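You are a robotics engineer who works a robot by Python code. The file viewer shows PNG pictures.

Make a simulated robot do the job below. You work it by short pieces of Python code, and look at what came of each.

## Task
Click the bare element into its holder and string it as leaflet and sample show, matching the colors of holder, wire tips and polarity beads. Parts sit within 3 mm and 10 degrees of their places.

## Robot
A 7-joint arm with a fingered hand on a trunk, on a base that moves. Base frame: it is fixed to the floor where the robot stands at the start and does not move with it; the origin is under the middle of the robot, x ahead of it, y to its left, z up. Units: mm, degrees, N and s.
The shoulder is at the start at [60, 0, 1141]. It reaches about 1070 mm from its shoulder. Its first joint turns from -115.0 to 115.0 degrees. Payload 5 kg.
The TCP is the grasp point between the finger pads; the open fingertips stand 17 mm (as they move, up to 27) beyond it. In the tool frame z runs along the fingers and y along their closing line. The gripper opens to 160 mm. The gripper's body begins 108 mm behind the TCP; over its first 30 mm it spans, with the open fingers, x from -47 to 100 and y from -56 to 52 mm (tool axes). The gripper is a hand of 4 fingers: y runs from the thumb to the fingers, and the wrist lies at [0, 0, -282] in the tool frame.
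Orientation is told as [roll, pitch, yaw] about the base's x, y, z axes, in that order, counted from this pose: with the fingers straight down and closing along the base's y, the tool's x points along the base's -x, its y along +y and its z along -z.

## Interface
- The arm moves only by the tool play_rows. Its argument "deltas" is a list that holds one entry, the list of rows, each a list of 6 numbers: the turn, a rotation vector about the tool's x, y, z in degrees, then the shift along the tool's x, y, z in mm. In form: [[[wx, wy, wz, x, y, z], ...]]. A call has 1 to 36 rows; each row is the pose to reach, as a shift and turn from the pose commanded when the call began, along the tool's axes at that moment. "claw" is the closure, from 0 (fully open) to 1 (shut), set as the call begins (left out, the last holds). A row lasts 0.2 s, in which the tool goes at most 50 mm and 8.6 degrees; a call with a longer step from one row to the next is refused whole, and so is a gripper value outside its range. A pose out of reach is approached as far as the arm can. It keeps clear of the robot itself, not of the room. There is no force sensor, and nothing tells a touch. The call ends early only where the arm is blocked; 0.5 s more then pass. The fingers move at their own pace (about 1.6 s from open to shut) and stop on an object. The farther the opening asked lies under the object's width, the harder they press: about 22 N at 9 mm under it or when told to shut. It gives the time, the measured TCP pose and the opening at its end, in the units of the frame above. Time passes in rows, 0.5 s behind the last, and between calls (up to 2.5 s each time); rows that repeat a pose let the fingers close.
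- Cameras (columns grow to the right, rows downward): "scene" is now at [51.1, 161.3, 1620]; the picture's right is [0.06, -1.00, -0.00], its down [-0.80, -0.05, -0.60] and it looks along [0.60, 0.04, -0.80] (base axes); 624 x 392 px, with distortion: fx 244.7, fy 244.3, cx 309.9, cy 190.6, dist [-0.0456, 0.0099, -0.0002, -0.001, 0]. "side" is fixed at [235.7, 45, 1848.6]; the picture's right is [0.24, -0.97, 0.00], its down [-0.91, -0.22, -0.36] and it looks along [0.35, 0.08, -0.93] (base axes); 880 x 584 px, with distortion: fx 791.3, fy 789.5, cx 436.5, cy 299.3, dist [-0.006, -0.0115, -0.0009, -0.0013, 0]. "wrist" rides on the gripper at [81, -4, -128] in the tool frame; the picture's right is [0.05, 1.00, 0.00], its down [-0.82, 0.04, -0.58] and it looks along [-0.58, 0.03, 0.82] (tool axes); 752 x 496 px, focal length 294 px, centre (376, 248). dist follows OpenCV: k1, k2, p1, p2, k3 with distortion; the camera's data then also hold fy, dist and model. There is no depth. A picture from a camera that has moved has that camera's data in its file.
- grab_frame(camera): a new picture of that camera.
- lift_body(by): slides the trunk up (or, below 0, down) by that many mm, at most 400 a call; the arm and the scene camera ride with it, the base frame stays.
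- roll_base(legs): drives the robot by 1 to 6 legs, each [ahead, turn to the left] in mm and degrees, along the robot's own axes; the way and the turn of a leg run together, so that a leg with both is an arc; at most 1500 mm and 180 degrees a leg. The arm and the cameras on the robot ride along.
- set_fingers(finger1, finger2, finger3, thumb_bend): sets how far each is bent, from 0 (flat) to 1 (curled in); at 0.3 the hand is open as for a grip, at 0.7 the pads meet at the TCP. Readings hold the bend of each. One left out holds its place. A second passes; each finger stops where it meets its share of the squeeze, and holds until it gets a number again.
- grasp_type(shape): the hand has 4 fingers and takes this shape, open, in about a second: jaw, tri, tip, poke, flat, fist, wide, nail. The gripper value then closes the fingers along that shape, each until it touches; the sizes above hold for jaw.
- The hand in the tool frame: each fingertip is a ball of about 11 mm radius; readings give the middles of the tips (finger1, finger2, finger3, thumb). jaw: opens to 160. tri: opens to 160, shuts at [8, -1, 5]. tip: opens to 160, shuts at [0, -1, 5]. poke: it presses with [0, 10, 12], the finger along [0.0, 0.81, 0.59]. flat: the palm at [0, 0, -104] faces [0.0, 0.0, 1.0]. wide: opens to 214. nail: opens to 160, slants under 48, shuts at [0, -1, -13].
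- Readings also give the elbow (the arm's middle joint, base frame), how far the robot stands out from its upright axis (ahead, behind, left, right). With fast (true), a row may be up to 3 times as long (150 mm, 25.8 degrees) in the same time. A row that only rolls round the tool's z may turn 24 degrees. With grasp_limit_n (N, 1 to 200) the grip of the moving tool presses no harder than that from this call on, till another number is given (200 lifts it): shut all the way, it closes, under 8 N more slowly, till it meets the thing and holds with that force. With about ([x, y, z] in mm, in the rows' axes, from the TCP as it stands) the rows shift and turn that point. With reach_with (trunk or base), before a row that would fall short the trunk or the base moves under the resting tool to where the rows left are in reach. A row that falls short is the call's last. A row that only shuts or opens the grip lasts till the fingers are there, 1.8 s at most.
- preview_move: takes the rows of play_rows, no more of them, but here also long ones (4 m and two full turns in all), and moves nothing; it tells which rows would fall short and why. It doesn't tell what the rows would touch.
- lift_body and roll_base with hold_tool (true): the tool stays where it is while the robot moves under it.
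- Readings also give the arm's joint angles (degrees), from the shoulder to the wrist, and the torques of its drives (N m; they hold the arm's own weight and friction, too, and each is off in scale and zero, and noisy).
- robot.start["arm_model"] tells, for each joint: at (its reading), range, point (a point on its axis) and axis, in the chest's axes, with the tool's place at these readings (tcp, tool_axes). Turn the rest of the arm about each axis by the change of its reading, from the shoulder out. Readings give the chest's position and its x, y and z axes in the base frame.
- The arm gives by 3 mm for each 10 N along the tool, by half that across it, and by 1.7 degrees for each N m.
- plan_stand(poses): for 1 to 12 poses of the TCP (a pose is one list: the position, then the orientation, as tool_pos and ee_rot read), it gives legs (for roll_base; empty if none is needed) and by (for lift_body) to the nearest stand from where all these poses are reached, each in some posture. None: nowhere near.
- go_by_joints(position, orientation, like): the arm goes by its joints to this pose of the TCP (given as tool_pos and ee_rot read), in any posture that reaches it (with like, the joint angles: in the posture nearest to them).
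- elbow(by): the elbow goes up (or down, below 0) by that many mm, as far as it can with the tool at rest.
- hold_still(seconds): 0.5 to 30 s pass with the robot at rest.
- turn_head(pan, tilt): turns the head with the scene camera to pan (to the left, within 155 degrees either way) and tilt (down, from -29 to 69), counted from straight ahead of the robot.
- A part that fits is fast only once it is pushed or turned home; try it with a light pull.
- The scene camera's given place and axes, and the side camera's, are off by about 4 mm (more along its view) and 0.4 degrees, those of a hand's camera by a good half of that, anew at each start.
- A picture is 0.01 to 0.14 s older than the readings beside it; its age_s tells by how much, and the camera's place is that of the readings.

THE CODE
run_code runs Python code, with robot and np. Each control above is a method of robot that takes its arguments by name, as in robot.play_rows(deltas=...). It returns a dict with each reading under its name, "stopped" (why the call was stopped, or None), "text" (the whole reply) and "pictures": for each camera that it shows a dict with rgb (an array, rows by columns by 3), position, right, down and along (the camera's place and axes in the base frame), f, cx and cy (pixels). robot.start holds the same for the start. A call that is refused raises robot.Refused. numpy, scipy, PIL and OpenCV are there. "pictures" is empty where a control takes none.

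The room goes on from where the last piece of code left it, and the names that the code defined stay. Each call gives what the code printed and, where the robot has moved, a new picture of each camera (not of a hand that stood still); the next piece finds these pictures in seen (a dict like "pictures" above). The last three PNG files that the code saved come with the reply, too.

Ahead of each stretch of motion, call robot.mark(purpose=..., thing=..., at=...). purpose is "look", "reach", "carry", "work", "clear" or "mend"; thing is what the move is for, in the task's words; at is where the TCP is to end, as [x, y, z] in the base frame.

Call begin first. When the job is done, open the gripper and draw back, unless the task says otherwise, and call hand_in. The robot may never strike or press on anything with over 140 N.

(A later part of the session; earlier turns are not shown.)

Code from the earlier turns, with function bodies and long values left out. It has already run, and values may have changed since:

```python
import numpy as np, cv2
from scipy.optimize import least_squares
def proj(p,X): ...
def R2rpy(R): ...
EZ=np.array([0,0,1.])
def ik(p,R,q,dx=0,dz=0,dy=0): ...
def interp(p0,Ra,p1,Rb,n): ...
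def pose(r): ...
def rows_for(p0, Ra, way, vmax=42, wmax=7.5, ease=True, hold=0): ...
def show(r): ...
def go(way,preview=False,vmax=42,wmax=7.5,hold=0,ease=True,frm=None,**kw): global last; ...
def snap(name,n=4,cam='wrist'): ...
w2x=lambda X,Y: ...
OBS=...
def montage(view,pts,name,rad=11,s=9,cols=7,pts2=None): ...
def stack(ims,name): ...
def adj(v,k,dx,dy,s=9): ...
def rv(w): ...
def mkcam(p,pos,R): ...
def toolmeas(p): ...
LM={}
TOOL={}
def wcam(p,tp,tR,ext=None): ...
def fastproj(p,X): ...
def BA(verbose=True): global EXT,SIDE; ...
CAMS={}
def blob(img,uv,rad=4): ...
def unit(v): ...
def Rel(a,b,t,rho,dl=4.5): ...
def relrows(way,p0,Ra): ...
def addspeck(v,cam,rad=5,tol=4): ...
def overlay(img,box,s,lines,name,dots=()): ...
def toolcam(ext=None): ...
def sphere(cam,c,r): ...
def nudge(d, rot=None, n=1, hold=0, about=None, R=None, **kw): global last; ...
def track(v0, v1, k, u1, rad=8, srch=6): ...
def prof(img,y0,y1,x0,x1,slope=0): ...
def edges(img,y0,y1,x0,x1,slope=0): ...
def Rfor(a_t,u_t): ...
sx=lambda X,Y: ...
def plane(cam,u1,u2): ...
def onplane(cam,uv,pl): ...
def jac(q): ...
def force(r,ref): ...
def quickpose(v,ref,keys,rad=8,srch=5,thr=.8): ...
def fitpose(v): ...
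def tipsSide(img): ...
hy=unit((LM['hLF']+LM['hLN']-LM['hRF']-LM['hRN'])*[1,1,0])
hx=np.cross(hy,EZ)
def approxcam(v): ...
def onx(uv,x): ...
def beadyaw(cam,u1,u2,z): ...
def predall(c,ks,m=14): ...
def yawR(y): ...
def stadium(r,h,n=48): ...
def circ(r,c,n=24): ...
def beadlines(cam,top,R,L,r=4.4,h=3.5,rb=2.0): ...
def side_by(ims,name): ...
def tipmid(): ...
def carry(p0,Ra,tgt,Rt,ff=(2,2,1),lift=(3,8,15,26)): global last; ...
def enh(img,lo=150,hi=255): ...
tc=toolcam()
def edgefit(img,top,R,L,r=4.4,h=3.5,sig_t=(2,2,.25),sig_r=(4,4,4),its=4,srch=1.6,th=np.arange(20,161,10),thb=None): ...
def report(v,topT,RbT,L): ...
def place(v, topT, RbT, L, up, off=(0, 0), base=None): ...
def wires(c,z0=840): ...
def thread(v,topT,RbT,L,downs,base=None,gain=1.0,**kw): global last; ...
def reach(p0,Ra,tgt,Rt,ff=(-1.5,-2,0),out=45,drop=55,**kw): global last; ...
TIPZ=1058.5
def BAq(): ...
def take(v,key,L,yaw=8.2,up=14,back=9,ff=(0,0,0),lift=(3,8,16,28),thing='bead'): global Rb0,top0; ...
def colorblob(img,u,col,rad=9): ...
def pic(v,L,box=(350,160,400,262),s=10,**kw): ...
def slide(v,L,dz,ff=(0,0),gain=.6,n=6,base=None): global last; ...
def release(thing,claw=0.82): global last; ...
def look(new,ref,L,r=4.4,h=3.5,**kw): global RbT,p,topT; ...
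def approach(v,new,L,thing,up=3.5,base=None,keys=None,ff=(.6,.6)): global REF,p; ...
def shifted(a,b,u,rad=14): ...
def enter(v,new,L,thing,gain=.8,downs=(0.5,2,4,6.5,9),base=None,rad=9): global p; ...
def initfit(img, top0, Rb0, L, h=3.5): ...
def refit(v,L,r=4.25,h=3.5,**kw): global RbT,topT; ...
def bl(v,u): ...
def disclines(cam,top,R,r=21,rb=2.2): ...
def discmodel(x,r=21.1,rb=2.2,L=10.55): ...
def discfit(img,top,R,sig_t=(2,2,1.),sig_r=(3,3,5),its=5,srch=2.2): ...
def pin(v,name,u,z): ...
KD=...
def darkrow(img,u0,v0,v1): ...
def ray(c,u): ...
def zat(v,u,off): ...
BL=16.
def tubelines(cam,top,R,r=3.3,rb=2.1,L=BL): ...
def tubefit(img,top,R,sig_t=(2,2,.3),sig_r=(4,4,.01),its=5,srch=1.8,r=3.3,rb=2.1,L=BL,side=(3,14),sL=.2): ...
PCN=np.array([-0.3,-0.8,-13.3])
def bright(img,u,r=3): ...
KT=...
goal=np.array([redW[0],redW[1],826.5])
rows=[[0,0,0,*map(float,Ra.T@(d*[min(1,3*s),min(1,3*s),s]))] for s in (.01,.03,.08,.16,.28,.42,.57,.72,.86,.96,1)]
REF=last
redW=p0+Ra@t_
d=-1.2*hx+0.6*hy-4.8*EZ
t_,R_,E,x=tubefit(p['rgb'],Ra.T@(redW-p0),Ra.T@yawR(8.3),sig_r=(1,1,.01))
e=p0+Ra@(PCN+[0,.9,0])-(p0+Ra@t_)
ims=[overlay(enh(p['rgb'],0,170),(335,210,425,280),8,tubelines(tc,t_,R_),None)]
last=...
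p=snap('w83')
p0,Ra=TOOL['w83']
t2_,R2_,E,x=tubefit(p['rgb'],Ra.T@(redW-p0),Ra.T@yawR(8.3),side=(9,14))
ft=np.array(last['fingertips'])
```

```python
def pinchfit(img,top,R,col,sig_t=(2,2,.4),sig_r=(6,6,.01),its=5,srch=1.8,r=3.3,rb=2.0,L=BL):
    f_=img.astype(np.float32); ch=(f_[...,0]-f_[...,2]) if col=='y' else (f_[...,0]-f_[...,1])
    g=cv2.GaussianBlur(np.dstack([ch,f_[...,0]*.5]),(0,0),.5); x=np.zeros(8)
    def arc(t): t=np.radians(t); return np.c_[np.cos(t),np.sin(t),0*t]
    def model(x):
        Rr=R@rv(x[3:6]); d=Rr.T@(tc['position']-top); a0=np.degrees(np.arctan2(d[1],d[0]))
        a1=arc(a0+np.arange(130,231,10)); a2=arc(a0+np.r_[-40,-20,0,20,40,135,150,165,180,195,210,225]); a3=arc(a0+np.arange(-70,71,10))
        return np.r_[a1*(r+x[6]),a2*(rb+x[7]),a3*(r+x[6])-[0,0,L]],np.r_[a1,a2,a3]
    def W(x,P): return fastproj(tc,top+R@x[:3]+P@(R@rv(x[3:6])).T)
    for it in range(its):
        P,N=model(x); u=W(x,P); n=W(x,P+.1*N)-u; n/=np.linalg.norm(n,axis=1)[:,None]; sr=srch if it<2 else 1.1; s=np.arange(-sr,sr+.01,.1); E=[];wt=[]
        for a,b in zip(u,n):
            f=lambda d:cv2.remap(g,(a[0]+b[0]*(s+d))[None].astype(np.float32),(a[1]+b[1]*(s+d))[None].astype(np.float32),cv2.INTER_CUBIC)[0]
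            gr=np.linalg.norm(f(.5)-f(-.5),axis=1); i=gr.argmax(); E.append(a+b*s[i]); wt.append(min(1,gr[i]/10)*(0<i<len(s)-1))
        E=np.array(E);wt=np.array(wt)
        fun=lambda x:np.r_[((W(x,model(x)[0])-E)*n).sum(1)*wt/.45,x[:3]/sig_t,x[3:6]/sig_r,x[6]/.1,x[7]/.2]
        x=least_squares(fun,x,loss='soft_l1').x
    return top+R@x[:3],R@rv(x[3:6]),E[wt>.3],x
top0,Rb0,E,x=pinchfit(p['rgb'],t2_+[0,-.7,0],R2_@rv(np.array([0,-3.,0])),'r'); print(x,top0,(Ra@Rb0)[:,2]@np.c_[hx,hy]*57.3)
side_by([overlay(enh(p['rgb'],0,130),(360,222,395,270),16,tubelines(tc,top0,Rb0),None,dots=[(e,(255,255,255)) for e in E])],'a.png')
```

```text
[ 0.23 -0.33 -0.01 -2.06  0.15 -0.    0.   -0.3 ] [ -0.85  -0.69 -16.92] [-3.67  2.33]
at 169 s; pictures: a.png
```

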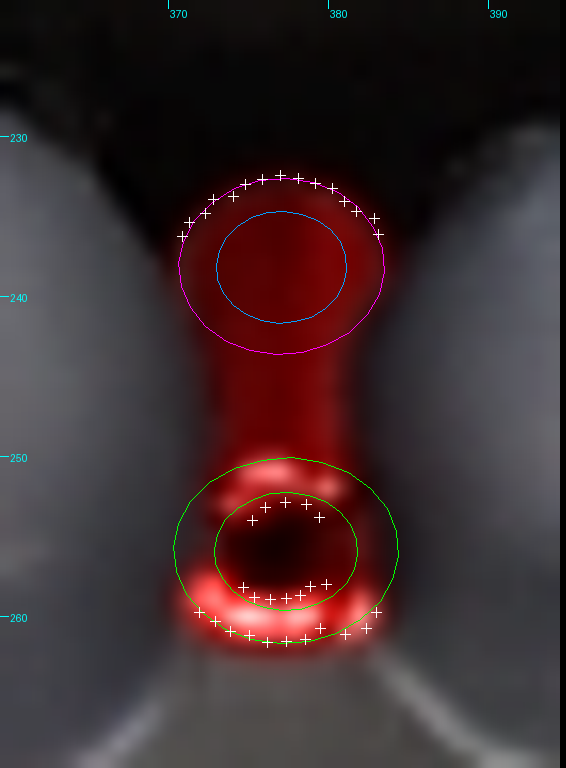

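```python
BL=15.2
top0,Rb0,E,x=pinchfit(p['rgb'],top0+[.25,0,.45],Rb0,'r',L=BL); print(x,top0,(Ra@Rb0)[:,2]@np.c_[hx,hy]*57.3,'bottom z',(p0+Ra@(top0-BL*Rb0[:,2]))[2])
WY=8.3
baseR=np.r_[LM['rT'][:2],TIPZ]-0.3*hx; baseY=np.r_[LM['yT'][:2],TIPZ]
tgt,Rt=place('w83',top0,Rb0,BL,13,off=(0,-9),base=baseR); print(tgt,R2rpy(Rt))
robot.mark(purpose="carry",thing="red polarity bead",at=[float(a) for a in tgt]); carry(p0,Ra,tgt,Rt,ff=np.array([0,0,0.]),lift=(3,8,16,30))
p=snap('w84'); quickpose('w84','w72',[k for k in KD if k!='d_b'],rad=5,srch=4,thr=.7)
topT,RbT,E,x=pinchfit(p['rgb'],top0,Rb0,'r',L=BL); print(x)
def rep(v,base):
    tp,tR=TOOL[v]; Rw=tR@RbT; e=tp+tR@(topT-RbT[:,2]*BL)-base
    print('bottom-tip: across %.2f along %.2f up %.2f'%(e@hx,e@hy,e[2]),' lean',np.degrees([Rw[:,2]@hx,Rw[:,2]@hy]).round(1))
def tiplines(c):
    L_=[]
    for b,col in((baseY,(0,0,255)),(baseR,(0,255,0))):
        for z in (1046.2,1057.): L_.append((fastproj(c,circ(1.5,(b[0],b[1],z))),col))
    return L_
rep('w84',baseR)
side_by([overlay(p['rgb'],(355,170,400,270),10,tubelines(tc,topT,RbT,L=BL)+tiplines(CAMS['w84']),None,dots=[(e,(255,255,255)) for e in E]),overlay(p['rgb'],(355,170,400,270),10,[],None)],'a.png')
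```

```text
[-0.01 -0.57  0.02  2.06  0.05  0.    0.03 -0.28] [ -1.17  -0.7  -16.51] [-3.62  0.27] bottom z 808.4467771830333
[ 650.03  135.46 1070.2 ] [  0.23   0.23 -81.84]
t 172.9 pos [648.0, 139.8, 1070.8] rot [0.4, 0.1, -81.8] grip 1.7 stopped None
   q [-60.3, 6.1, -45.3, 116.7, -13.1, 68.3, -14.6] tau [1.21, -8.85, -2.46, -9.43, 0.07, -0.1, 0.15]
   tips [[30.2, 106.1, -0.6], [-0.3, 10.2, -12.1], [-30.1, 104.9, -0.2], [-0.6, -15.1, -13.8]] [0.18, 0.74, 0.18, 0.86]
w84 tool [ 647.06  140.54 1071.15] [  0.46   0.08 -81.87] d [-0.21  0.24  0.27 -0.04 -0.04 -0.02] n 10 res {'d_spw24': 0.1, 'd_spw30': 0.2, 'd_spw36': 0.2, 'd_yel': 0.6, 'd_tRF': 0.2, 'd_tRN': 0.3, 'd_y1': 0.2, 'd_y2': 0.3, 'd_c1': 0.3, 'd_c2': 0.4}
[-0.47  0.01 -0.03 -0.12  2.76  0.   -0.04 -0.42]
bottom-tip: across -3.41 along -3.56 up 13.94  lean [2.5 0.3]
at 173 s; pictures: scene, wrist, side, a.png
```

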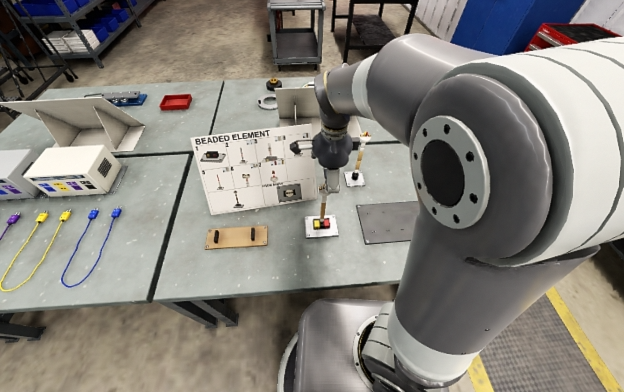

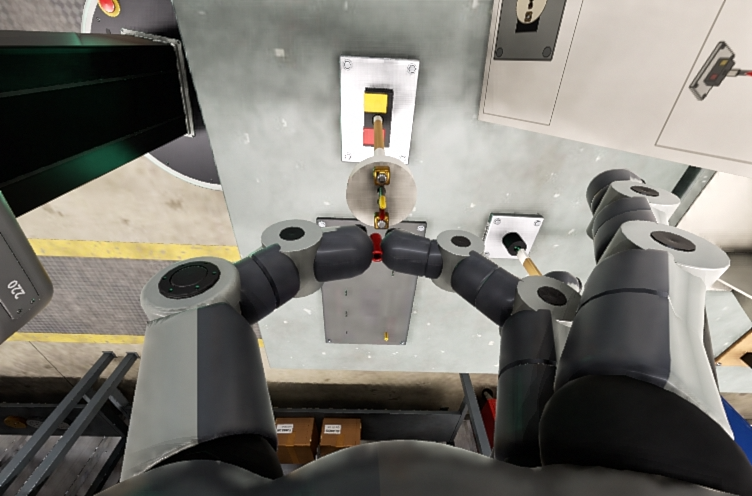

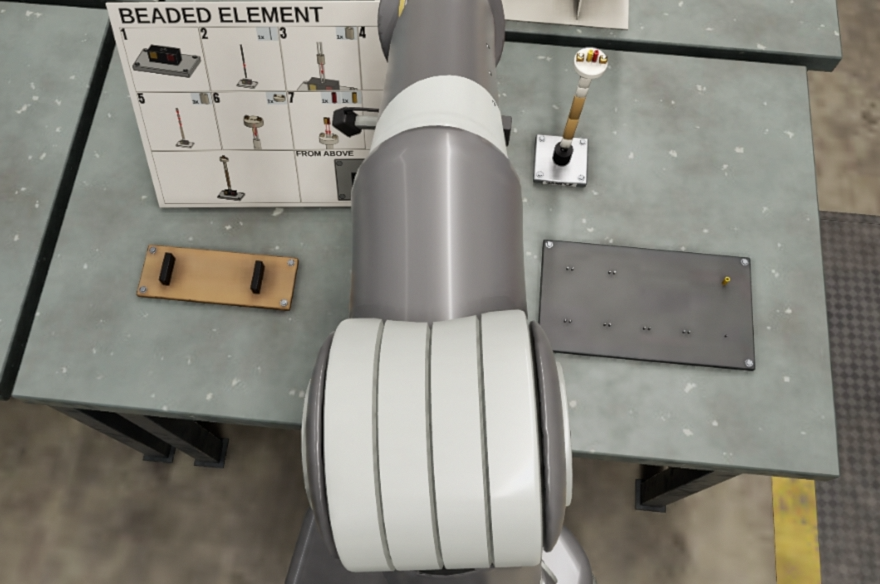

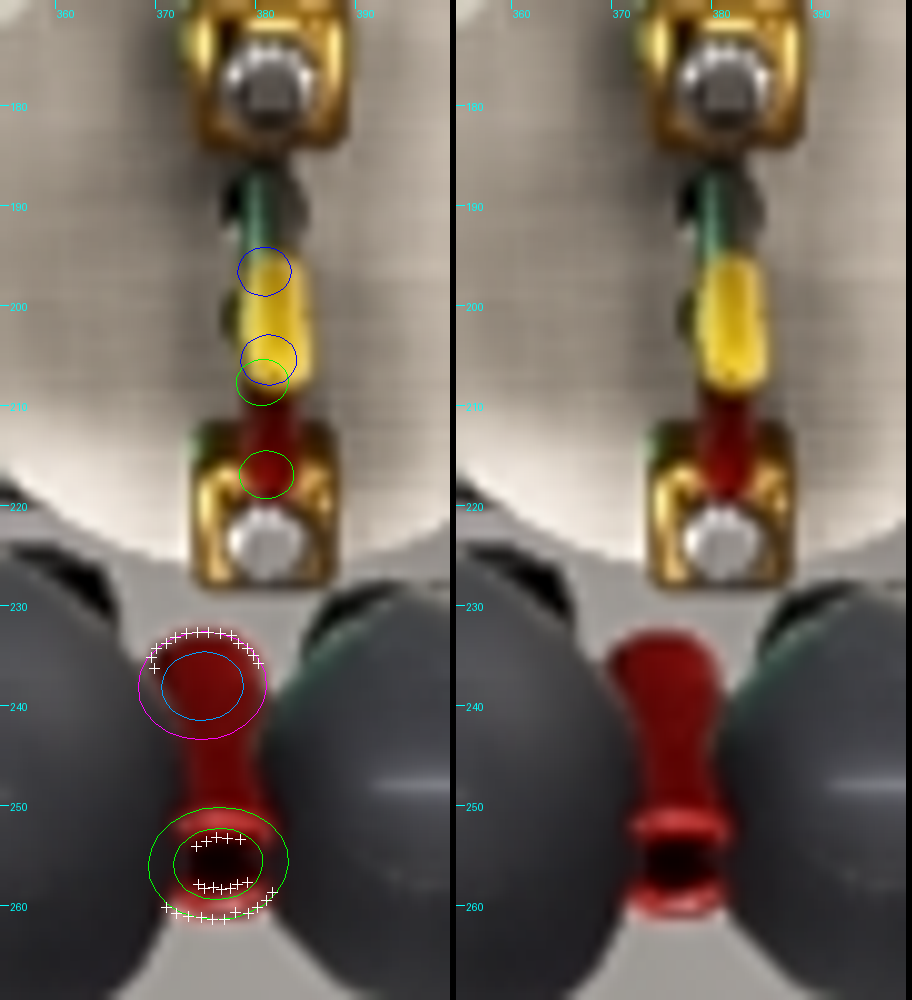

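```python
img=p['rgb']; u=proj(CAMS['w84'],LM['yT']); print(u)
def ywid(img,v0,v1,u0,col='y'):
    g=img[v0:v1,u0-7:u0+8].astype(float); w=((g[...,1]-g[...,2]) if col=='y' else (g[...,0]-g[...,1])).mean(0); w=np.clip(w-np.median(np.r_[w[:2],w[-2:]])-10,0,None); w=np.minimum(w,.6*w.max()); return (w*np.arange(u0-7,u0+8)).sum()/w.sum()
print('yellow u',ywid(img,197,206,382),'red u',ywid(img,209,212,381,'r'),ywid(img,214,219,381,'r'))
OBS['w84']['yT']=(ywid(img,197,206,382),201.6); fitpose('w84'); rep('w84',baseR)
for b in(baseY,baseR): print(proj(CAMS['w84'],b-[0,0,1.5]))
KN=[pin('w84','n_'+k,u,LM[k][2]) for k,u in list(OBS['w84'].items()) if k.startswith('d_')]+[pin('w84','n_s',(380.9,177.5),1047.5),pin('w84','n_y',(382.1,203.5),1055.)]
t,Rt=place('w84',topT,RbT,BL,3.5,base=baseR,off=(0,0)); print(t,R2rpy(Rt))
```

```text
[381.2  201.63]
yellow u 381.9874672439331 red u 381.84494086727994 381.8307888040713
w84 tool [ 646.69  140.47 1071.17] [  0.53   0.09 -81.86] d [-0.58  0.17  0.3  -0.03 -0.11 -0.02] n 11 res {'d_spw24': 0.1, 'd_spw30': 0.2, 'd_spw36': 0.2, 'd_yel': 0.6, 'd_tRF': 0.2, 'd_tRN': 0.3, 'd_y1': 0.2, 'd_y2': 0.3, 'd_c1': 0.3, 'd_c2': 0.4, 'yT': 0.1}
bottom-tip: across -3.80 along -3.58 up 13.96  lean [2.5 0.3]
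[382.07 205.5 ]
[381.82 216.96]
[ 649.98  144.57 1060.81] [  2.99   0.36 -81.82]
at 173 s; pictures: none, as the robot has not moved
```

```python
t,Rt=place('w84',topT,RbT,BL,3.5,base=baseR,off=(0.5,0))
robot.mark(purpose="carry",thing="red polarity bead",at=[float(a) for a in t])
go([(t,Rt)],frm=TOOL['w84'],vmax=7,hold=1); REF=last
p=snap('w85'); quickpose('w85','w84',KN,rad=5,srch=4,thr=.7); rep('w85',baseR)
t_,R_,E,x=pinchfit(p['rgb'],topT,RbT,'r',L=BL); print(x)
side_by([overlay(p['rgb'],(355,180,400,270),10,tubelines(tc,topT,RbT,L=BL)+tiplines(CAMS['w85']),None),overlay(p['rgb'],(355,180,400,270),10,[],None)],'a.png')
```

```text
t 174.0 pos [653.4, 139.9, 1059.9] rot [2.9, 0.4, -82.0] grip 2.0 stopped None
   q [-61.0, 5.6, -44.9, 118.8, -12.1, 63.0, -11.6] tau [0.61, -9.21, -2.1, -9.07, 0.07, -0.33, 0.06]
   tips [[30.2, 106.1, -0.6], [-0.3, 10.2, -12.1], [-30.1, 104.9, -0.2], [-0.6, -15.1, -13.8]] [0.18, 0.75, 0.18, 0.86]
w85 tool [ 652.98  139.55 1059.49] [  2.87   0.4  -81.94] d [-0.03  0.5   0.38  0.01  0.01  0.09] n 12 res {'n_d_spw24': 0.1, 'n_d_spw30': 0.4, 'n_d_spw36': 0.2, 'n_d_yel': 0.2, 'n_d_tRF': 0.2, 'n_d_tRN': 0.3, 'n_d_y1': 0.2, 'n_d_y2': 0.1, 'n_d_c1': 0.0, 'n_d_c2': 0.4, 'n_s': 0.6, 'n_y': 0.6}
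bottom-tip: across 2.25 along -5.40 up 2.19  lean [ 0.1 -0. ]
[ 0.19  0.1   0.04 -0.01  1.74 -0.    0.05 -0.28]
at 174 s; pictures: scene, wrist, side, a.png
```

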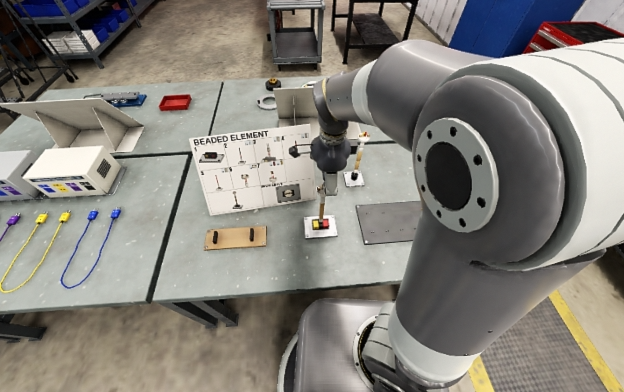

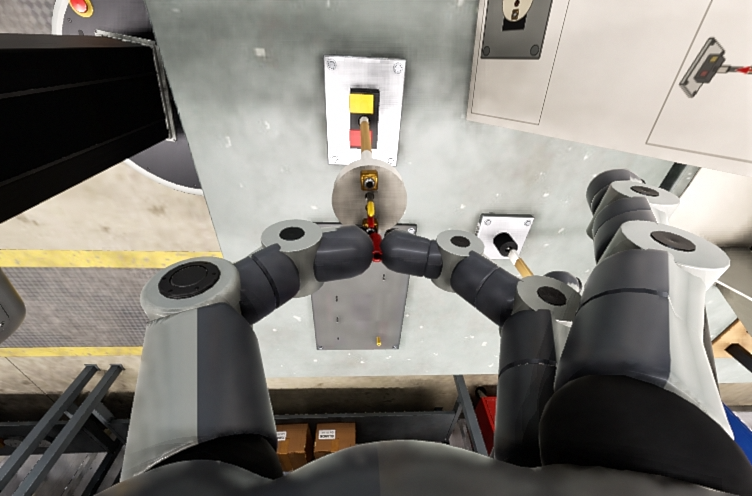

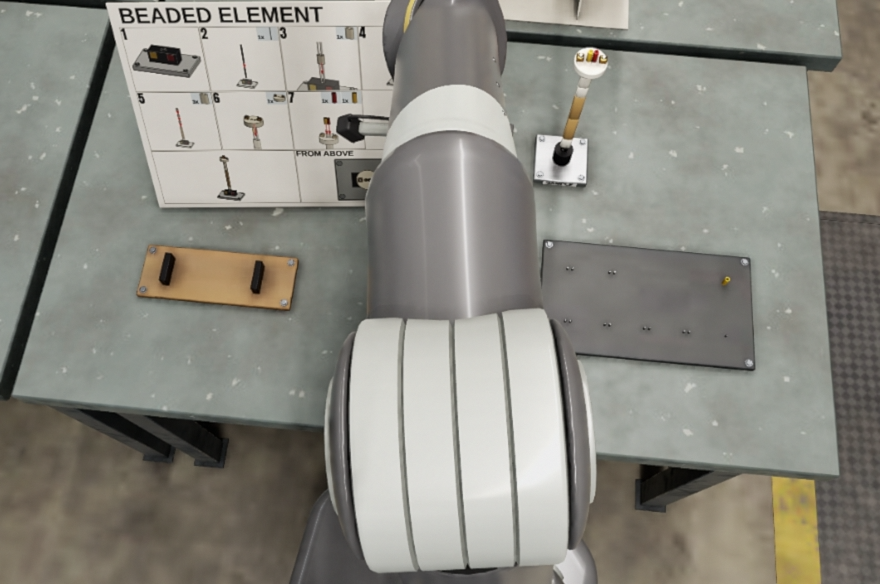

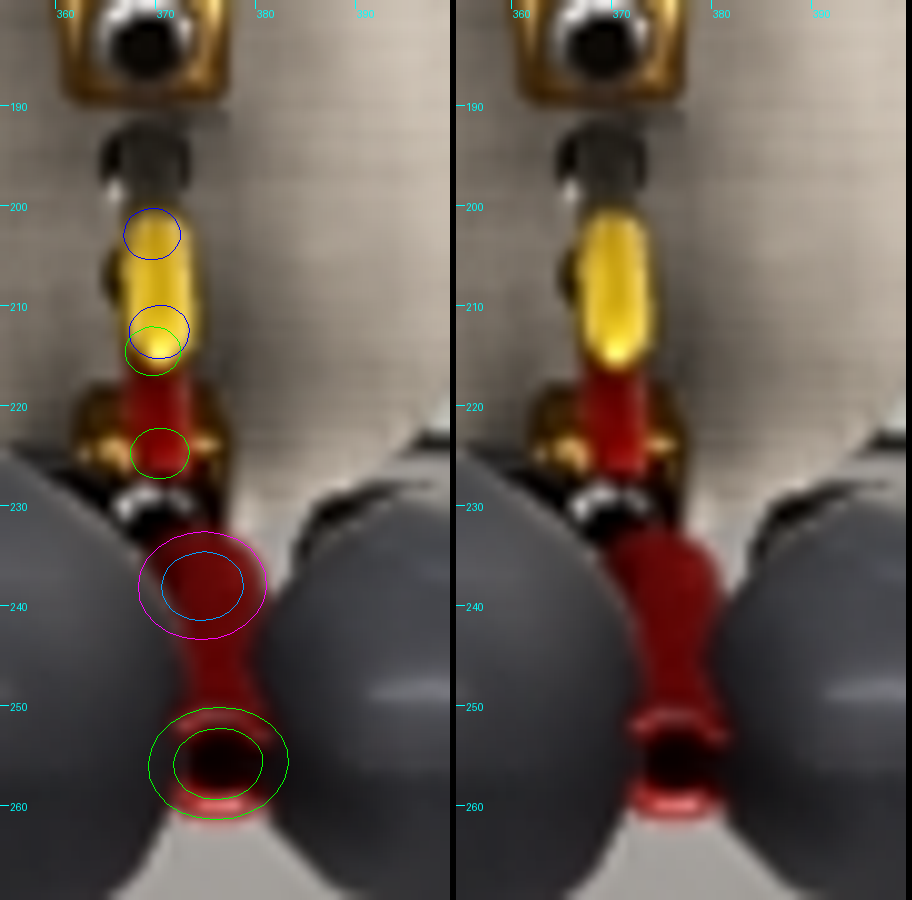

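```python
topT,RbT=t_,R_@rv(np.array([0,-.5,0])); rep('w85',baseR)
robot.mark(purpose="carry",thing="red polarity bead",at=[650.0,144.6,1060.5])
thread('w85',topT,RbT,BL,[-0.8,-0.8],base=baseR,gain=1.0)
p=snap('w86'); quickpose('w86','w85',KN,rad=5,srch=4,thr=.7)
t_,R_,E,x=pinchfit(p['rgb'],topT,RbT,'r',L=BL); print(x); rep('w86',baseR)
side_by([overlay(p['rgb'],(355,180,400,270),10,tubelines(tc,topT,RbT,L=BL)+tiplines(CAMS['w86']),None),overlay(p['rgb'],(355,180,400,270),10,[],None)],'a.png')
```

```text
bottom-tip: across 2.10 along -5.30 up 2.23  lean [ 1.4 -0. ]
t 175.3 pos [648.3, 145.9, 1062.1] rot [2.9, 0.4, -81.9] grip 2.0 stopped None
   q [-61.9, 5.0, -44.5, 119.2, -12.8, 63.0, -10.0] tau [1.06, -9.87, -2.5, -9.36, 0.22, -0.15, 0.01]
   tips [[30.2, 106.1, -0.6], [-0.3, 10.2, -12.1], [-30.1, 104.9, -0.2], [-0.6, -15.1, -13.8]] [0.18, 0.75, 0.18, 0.86]
F [ 0.82  0.09 -1.98]
w86 tool [ 647.92  146.79 1060.84] [  2.95   0.31 -81.87] d [-0.43  0.44 -0.87 -0.   -0.03  0.05] n 12 res {'n_d_spw24': 0.1, 'n_d_spw30': 0.2, 'n_d_spw36': 0.1, 'n_d_yel': 0.2, 'n_d_tRF': 0.3, 'n_d_tRN': 0.2, 'n_d_y1': 0.5, 'n_d_y2': 0.2, 'n_d_c1': 0.2, 'n_d_c2': 0.2, 'n_s': 0.3, 'n_y': 0.5}
[ 0.06 -0.07  0.04  1.33 -3.05  0.    0.1  -0.3 ]
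bottom-tip: across -1.87 along 2.58 up 3.59  lean [1.3 0.1]
at 175 s; pictures: scene, wrist, side, a.png
```

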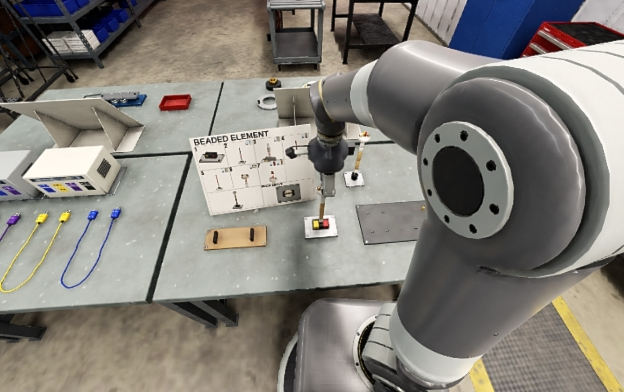

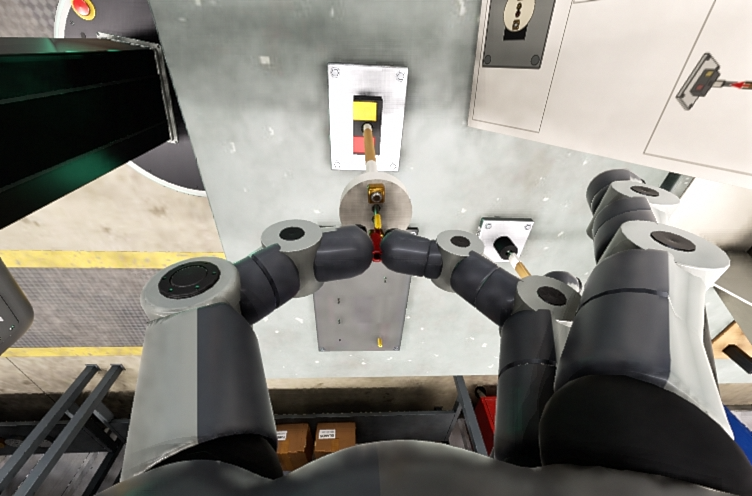

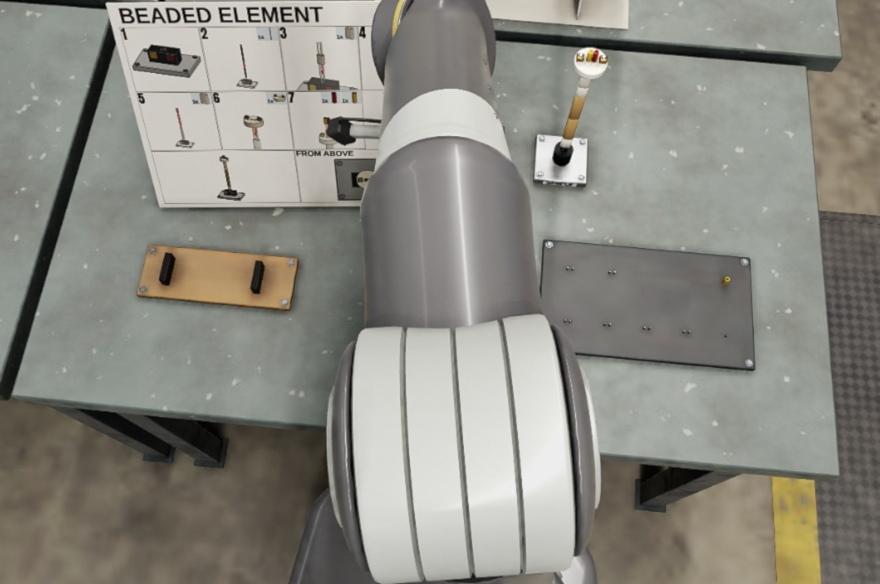

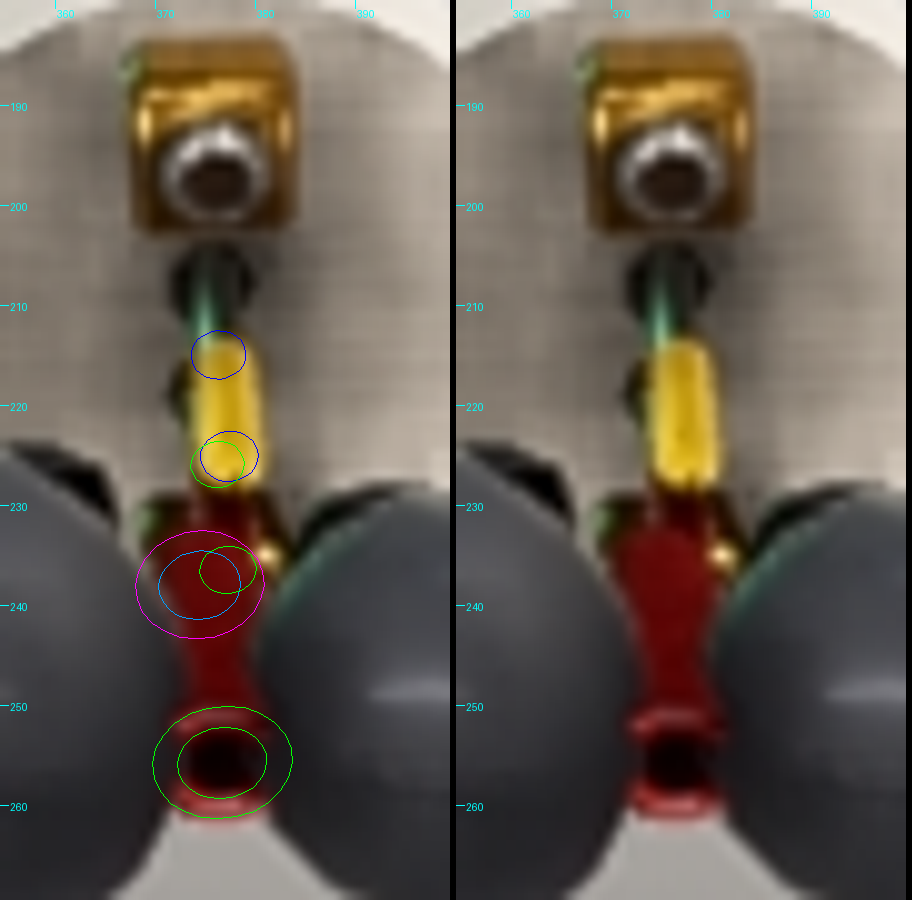

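```python
def ease(v,base,gain=.9,dz=0.,n=3,hold=1):
    global last
    tp,tR=TOOL[v]; e=base-(tp+tR@(topT-RbT[:,2]*BL)); e[2]=0; e=e*gain-EZ*dz
    rows=[[0,0,0,*map(float,tR.T@(e*(i+1)/n))] for i in range(n)]; rows+=[rows[-1]]*hold
    last=robot.play_rows(deltas=[rows]); show(last)
topT=topT+RbT@[-.25,0,0]; RbT=RbT@rv(np.array([0,-1.2,0])); rep('w86',baseR)
robot.mark(purpose="carry",thing="red polarity bead",at=[650.0,144.6,1060.0])
ease('w86',baseR,gain=.85,dz=.6)
p=snap('w87'); quickpose('w87','w86',KN,rad=5,srch=4,thr=.7); rep('w87',baseR)
side_by([overlay(p['rgb'],(355,180,400,270),10,tubelines(tc,topT,RbT,L=BL)+tiplines(CAMS['w87']),None),overlay(p['rgb'],(355,180,400,270),10,[],None)],'a.png')
```

```text
bottom-tip: across -1.80 along 2.58 up 3.59  lean [0.1 0.1]
t 176.6 pos [652.5, 142.7, 1060.2] rot [2.7, 0.4, -81.9] grip 2.0 stopped None
   q [-60.9, 5.7, -44.7, 118.8, -11.9, 63.0, -11.6] tau [0.44, -9.58, -2.4, -9.28, -0.03, -0.44, 0.07]
   tips [[30.2, 106.1, -0.6], [-0.3, 10.2, -12.1], [-30.1, 104.9, -0.2], [-0.6, -15.1, -13.8]] [0.18, 0.75, 0.18, 0.86]
w87 tool [ 651.82  143.25 1059.83] [  2.87   0.37 -81.89] d [-0.15  0.08  0.08 -0.07 -0.12  0.02] n 11 res {'n_d_spw24': 0.0, 'n_d_spw30': 0.1, 'n_d_spw36': 0.2, 'n_d_yel': 0.3, 'n_d_tRF': 0.3, 'n_d_tRN': 0.4, 'n_d_y1': 0.4, 'n_d_y2': 0.2, 'n_d_c1': 0.3, 'n_d_c2': 0.5, 'n_y': 0.1}
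bottom-tip: across 1.56 along -1.47 up 2.57  lean [ 0.2 -0. ]
at 177 s; pictures: scene, wrist, side, a.png
```

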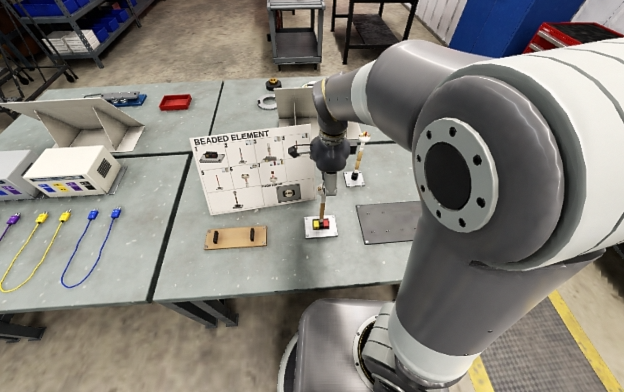

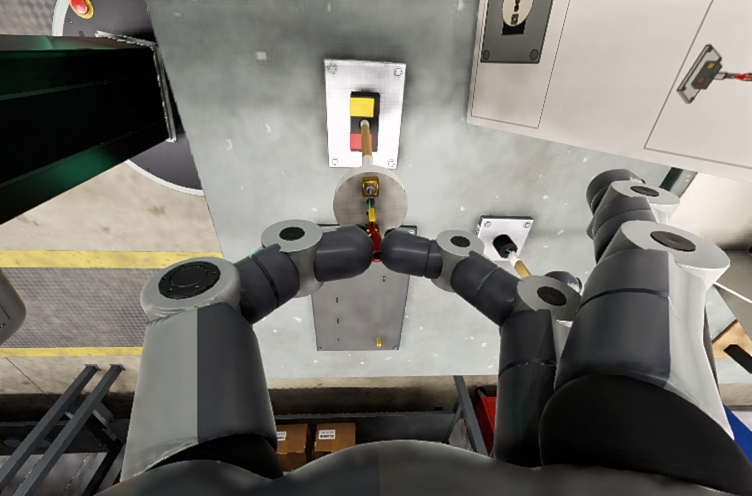

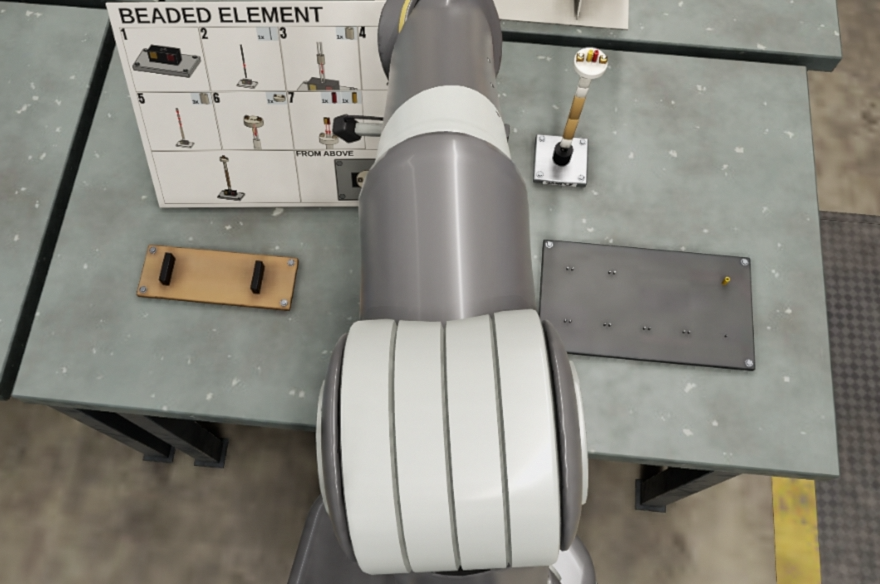

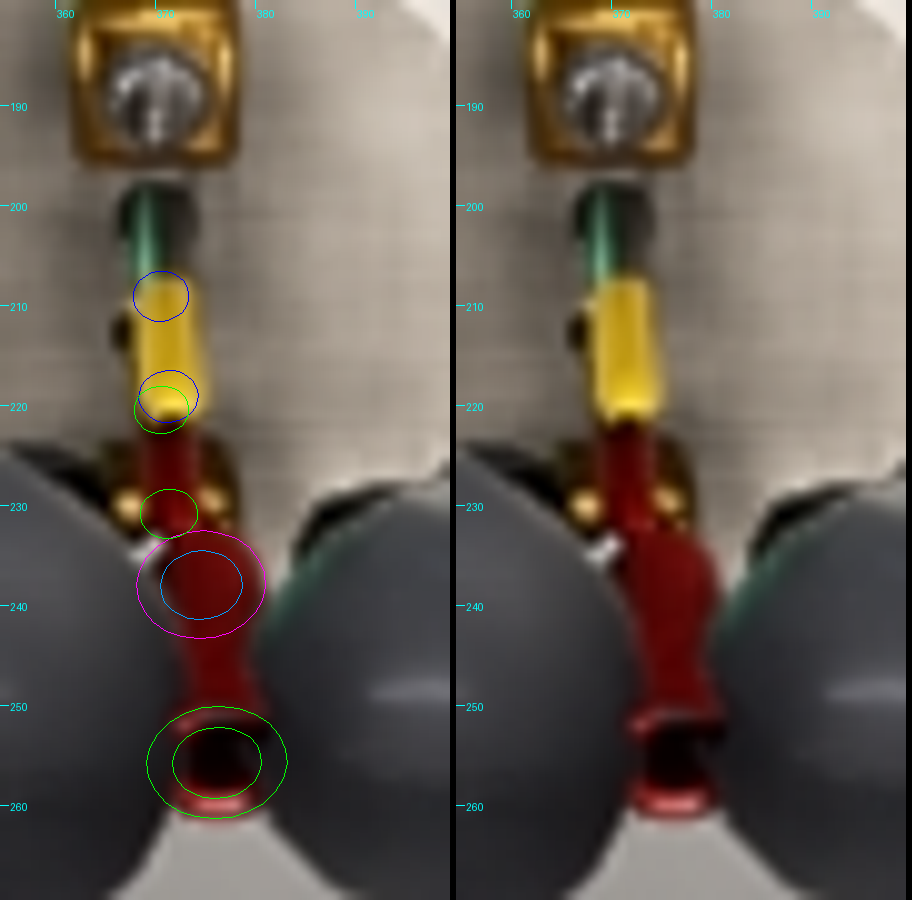

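```python
robot.mark(purpose="carry",thing="red polarity bead",at=[650.0,144.6,1059.5])
ease('w87',baseR,gain=.3,dz=.5,n=1,hold=1)
p=snap('w88'); quickpose('w88','w87',KN,rad=5,srch=4,thr=.7); rep('w88',baseR)
side_by([overlay(p['rgb'],(355,180,400,270),10,tubelines(tc,topT,RbT,L=BL)+tiplines(CAMS['w88']),None),overlay(p['rgb'],(355,180,400,270),10,[],None)],'a.png')
```

```text
t 177.0 pos [650.8, 143.5, 1060.0] rot [2.9, 0.5, -81.9] grip 2.0 stopped None
   q [-61.4, 5.2, -44.6, 119.2, -12.5, 62.8, -10.6] tau [0.14, -9.13, -1.93, -9.02, -0.03, -0.47, 0.05]
   tips [[30.2, 106.1, -0.6], [-0.3, 10.2, -12.1], [-30.1, 104.9, -0.2], [-0.6, -15.1, -13.8]] [0.18, 0.75, 0.18, 0.86]
w88 tool [ 650.26  143.25 1059.7 ] [  2.92   0.35 -81.89] d [-0.21  0.21 -0.14 -0.07  0.    0.07] n 11 res {'n_d_spw24': 0.1, 'n_d_spw30': 0.2, 'n_d_spw36': 0.2, 'n_d_yel': 0.3, 'n_d_tRF': 0.4, 'n_d_tRN': 0.3, 'n_d_y1': 0.3, 'n_d_y2': 0.0, 'n_d_c1': 0.1, 'n_d_c2': 0.5, 'n_y': 0.1}
bottom-tip: across 0.02 along -1.25 up 2.45  lean [0.1 0. ]
at 177 s; pictures: scene, wrist, side, a.png
```

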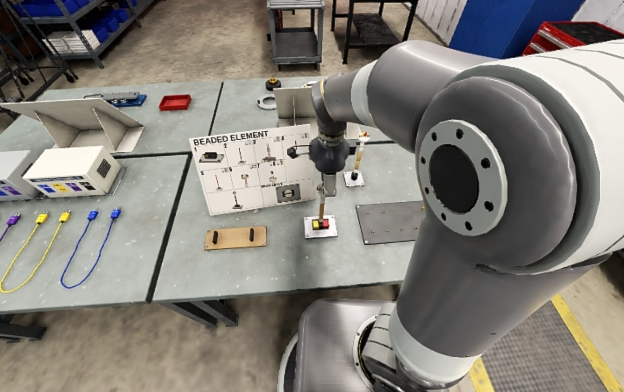

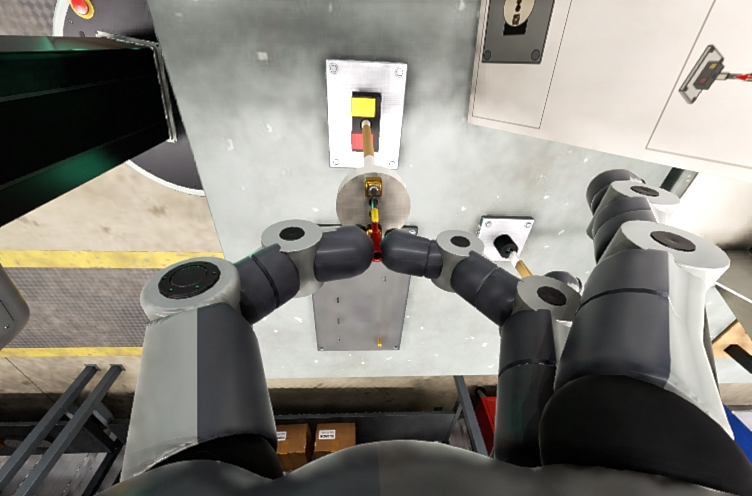

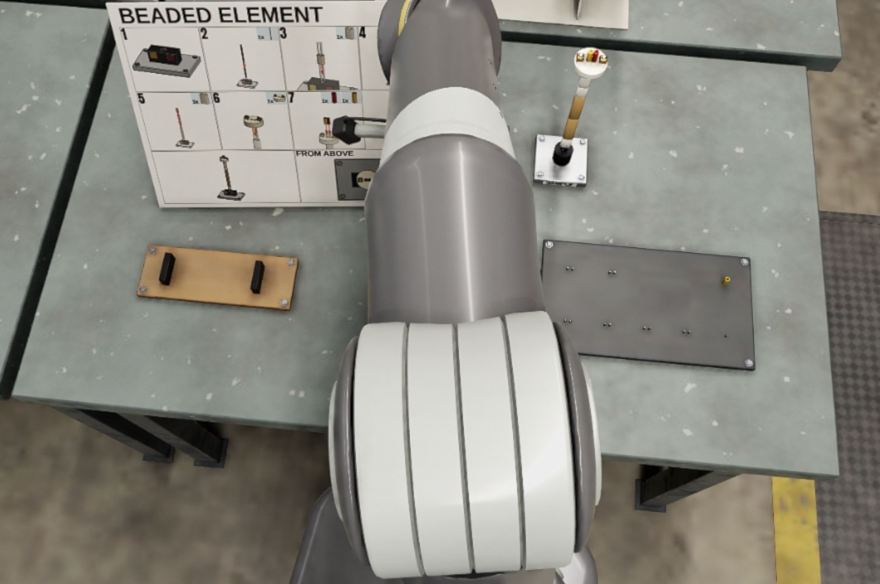

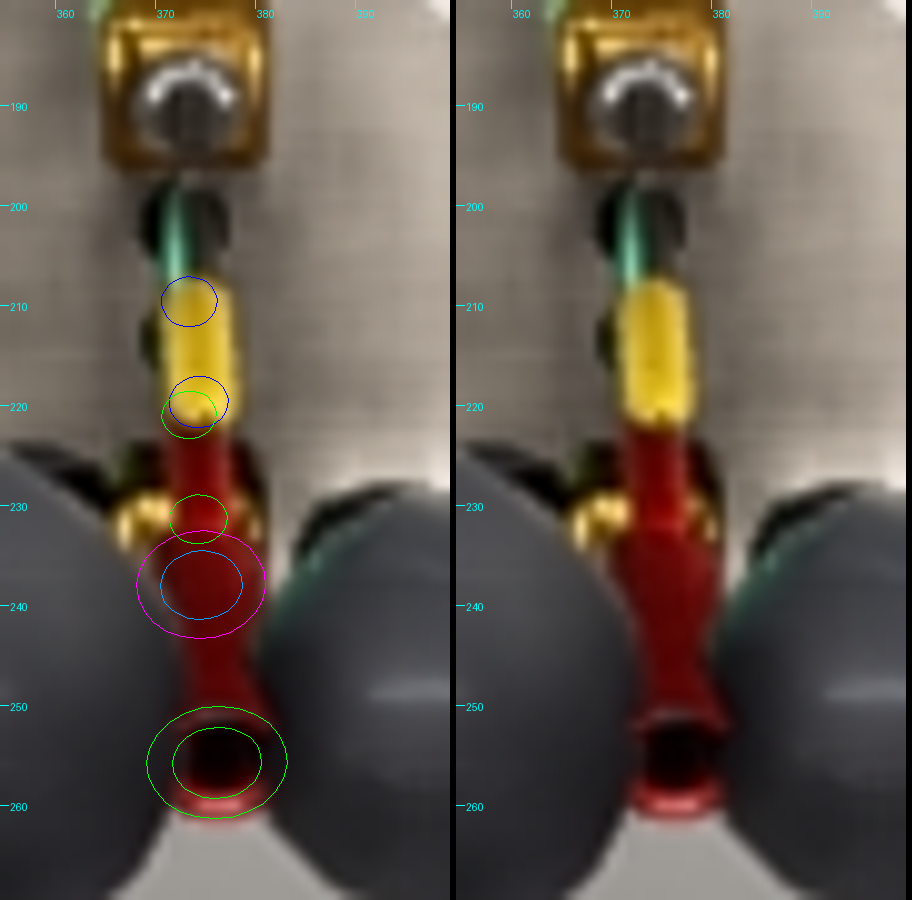

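```python
REF=last; tp,tR=TOOL['w88']; e=0.65*hy+0.3*hx
robot.mark(purpose="work",thing="red polarity bead",at=[float(a) for a in tp+e-5.5*EZ])
last=robot.play_rows(deltas=[[[0,0,0,*map(float,tR.T@(e-EZ*z))] for z in (.7,2,3.7,5.5)]]); show(last); print('F',force(last,REF))
p=snap('w89'); quickpose('w89','w88',KN,rad=5,srch=4,thr=.7); rep('w89',baseR)
t_,R_,E,x=pinchfit(p['rgb'],topT,RbT,'r',L=BL); print(x)
side_by([overlay(p['rgb'],(355,180,400,270),10,tubelines(tc,topT,RbT,L=BL)+tiplines(CAMS['w89']),None),overlay(p['rgb'],(355,180,400,270),10,[],None)],'a.png')
```

```text
t 179.0 pos [653.3, 143.2, 1055.0] rot [2.9, 0.3, -81.9] grip 1.4 stopped None
   q [-60.6, 6.2, -44.6, 119.2, -11.2, 62.1, -11.8] tau [1.51, -8.85, -2.67, -8.83, 0.2, -0.24, 0.03]
   tips [[30.2, 106.1, -0.6], [-0.2, 7.9, -13.1], [-30.1, 104.9, -0.2], [-0.6, -15.1, -13.8]] [0.18, 0.75, 0.18, 0.86]
F [ 0.78  0.24 -0.27]
w89 tool [ 651.26  144.4  1054.35] [  2.91   0.29 -81.87] d [-1.23  0.75 -0.2  -0.03 -0.02  0.07] n 11 res {'n_d_spw24': 0.2, 'n_d_spw30': 0.4, 'n_d_spw36': 0.3, 'n_d_yel': 0.2, 'n_d_tRF': 0.3, 'n_d_tRN': 0.3, 'n_d_y1': 0.3, 'n_d_y2': 0.4, 'n_d_c1': 0.0, 'n_d_c2': 0.9, 'n_y': 0.2}
bottom-tip: across 1.17 along -0.26 up -2.90  lean [0.1 0.1]
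[-0.27 -0.35  0.08  4.98  1.82  0.    0.09 -0.09]
at 179 s; pictures: scene, wrist, side, a.png
```

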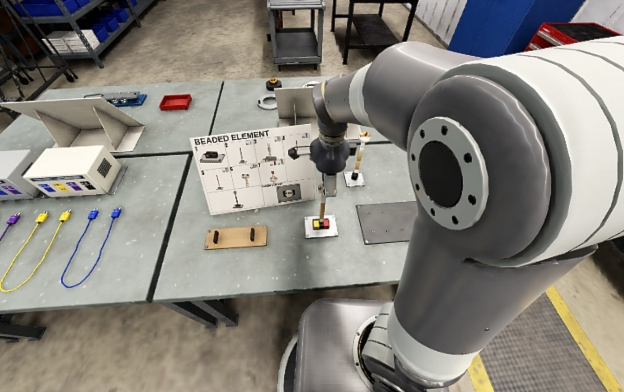

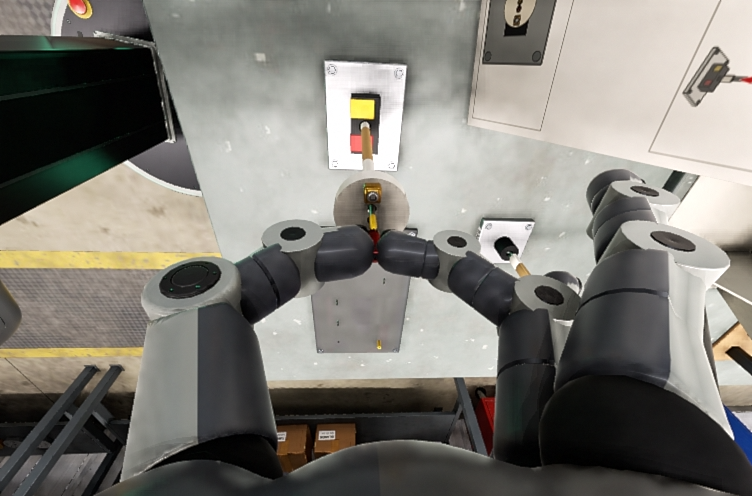

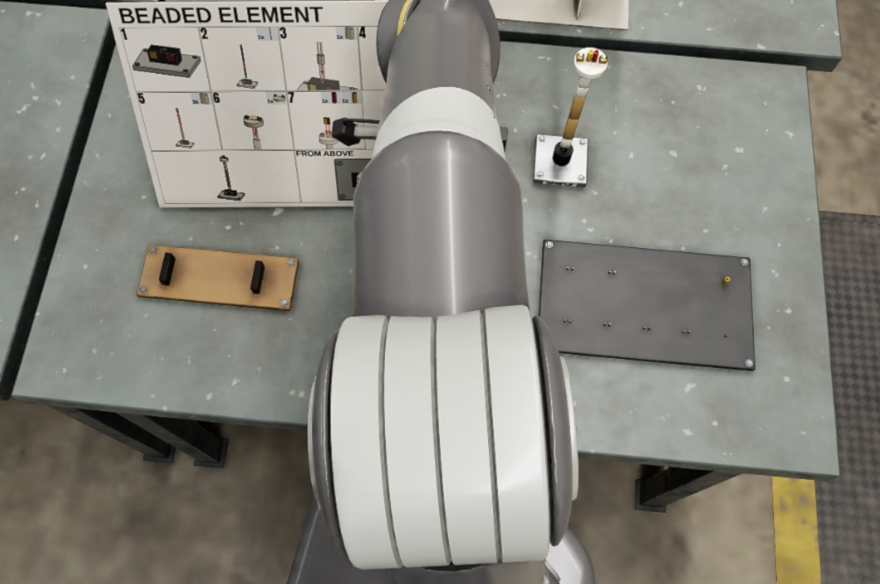

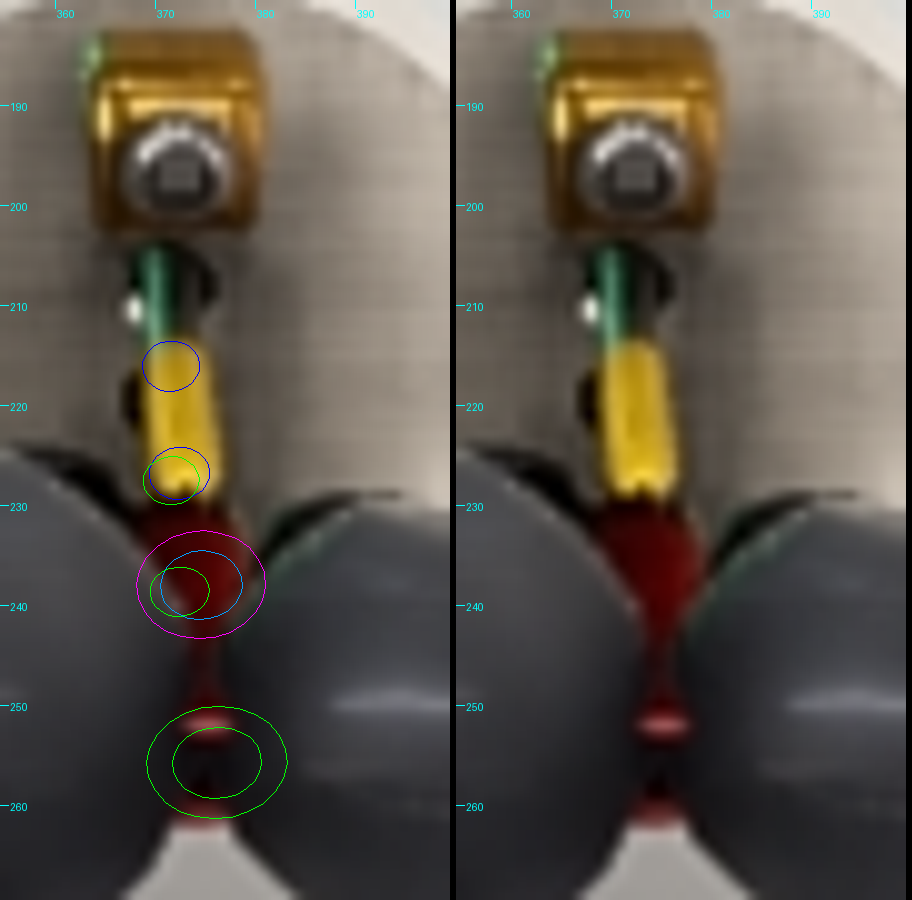

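```python
tp,tR=TOOL['w89']; e=0.5*hy-0.4*hx
robot.mark(purpose="work",thing="red polarity bead",at=[float(a) for a in tp+e-8*EZ])
last=robot.play_rows(deltas=[[[0,0,0,*map(float,tR.T@(e-EZ*z))] for z in (2,5,8)]]); show(last); print('F',force(last,REF))
p=snap('w90'); quickpose('w90','w89',KN,rad=5,srch=4,thr=.7); rep('w90',baseR)
side_by([overlay(p['rgb'],(355,180,400,270),10,tubelines(tc,topT,RbT,L=BL)+tiplines(CAMS['w90']),None),overlay(enh(p['rgb'],0,150),(355,180,400,270),10,[],None)],'a.png')
```

```text
t 180.1 pos [651.4, 144.1, 1045.2] rot [2.9, 0.3, -81.9] grip 0.1 stopped None
   q [-60.2, 7.1, -44.3, 119.9, -9.8, 60.6, -12.0] tau [1.77, -8.96, -2.8, -9.27, 0.24, -0.53, 0.08]
   tips [[30.2, 106.1, -0.6], [-0.1, 8.5, -12.0], [-30.1, 104.9, -0.2], [-0.1, -13.6, -14.1]] [0.18, 0.75, 0.18, 0.86]
F [-0.42 -0.03 -0.03]
w90 tool [ 650.79  144.51 1045.18] [  2.89   0.27 -81.87] d [-0.62  0.59  0.07 -0.03 -0.05  0.06] n 11 res {'n_d_spw24': 0.2, 'n_d_spw30': 0.3, 'n_d_spw36': 0.2, 'n_d_yel': 0.5, 'n_d_tRF': 0.3, 'n_d_tRN': 0.5, 'n_d_y1': 0.5, 'n_d_y2': 0.1, 'n_d_c1': 0.1, 'n_d_c2': 0.9, 'n_y': 0.2}
bottom-tip: across 0.72 along -0.08 up -12.07  lean [0.1 0.1]
at 180 s; pictures: scene, wrist, side, a.png
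```

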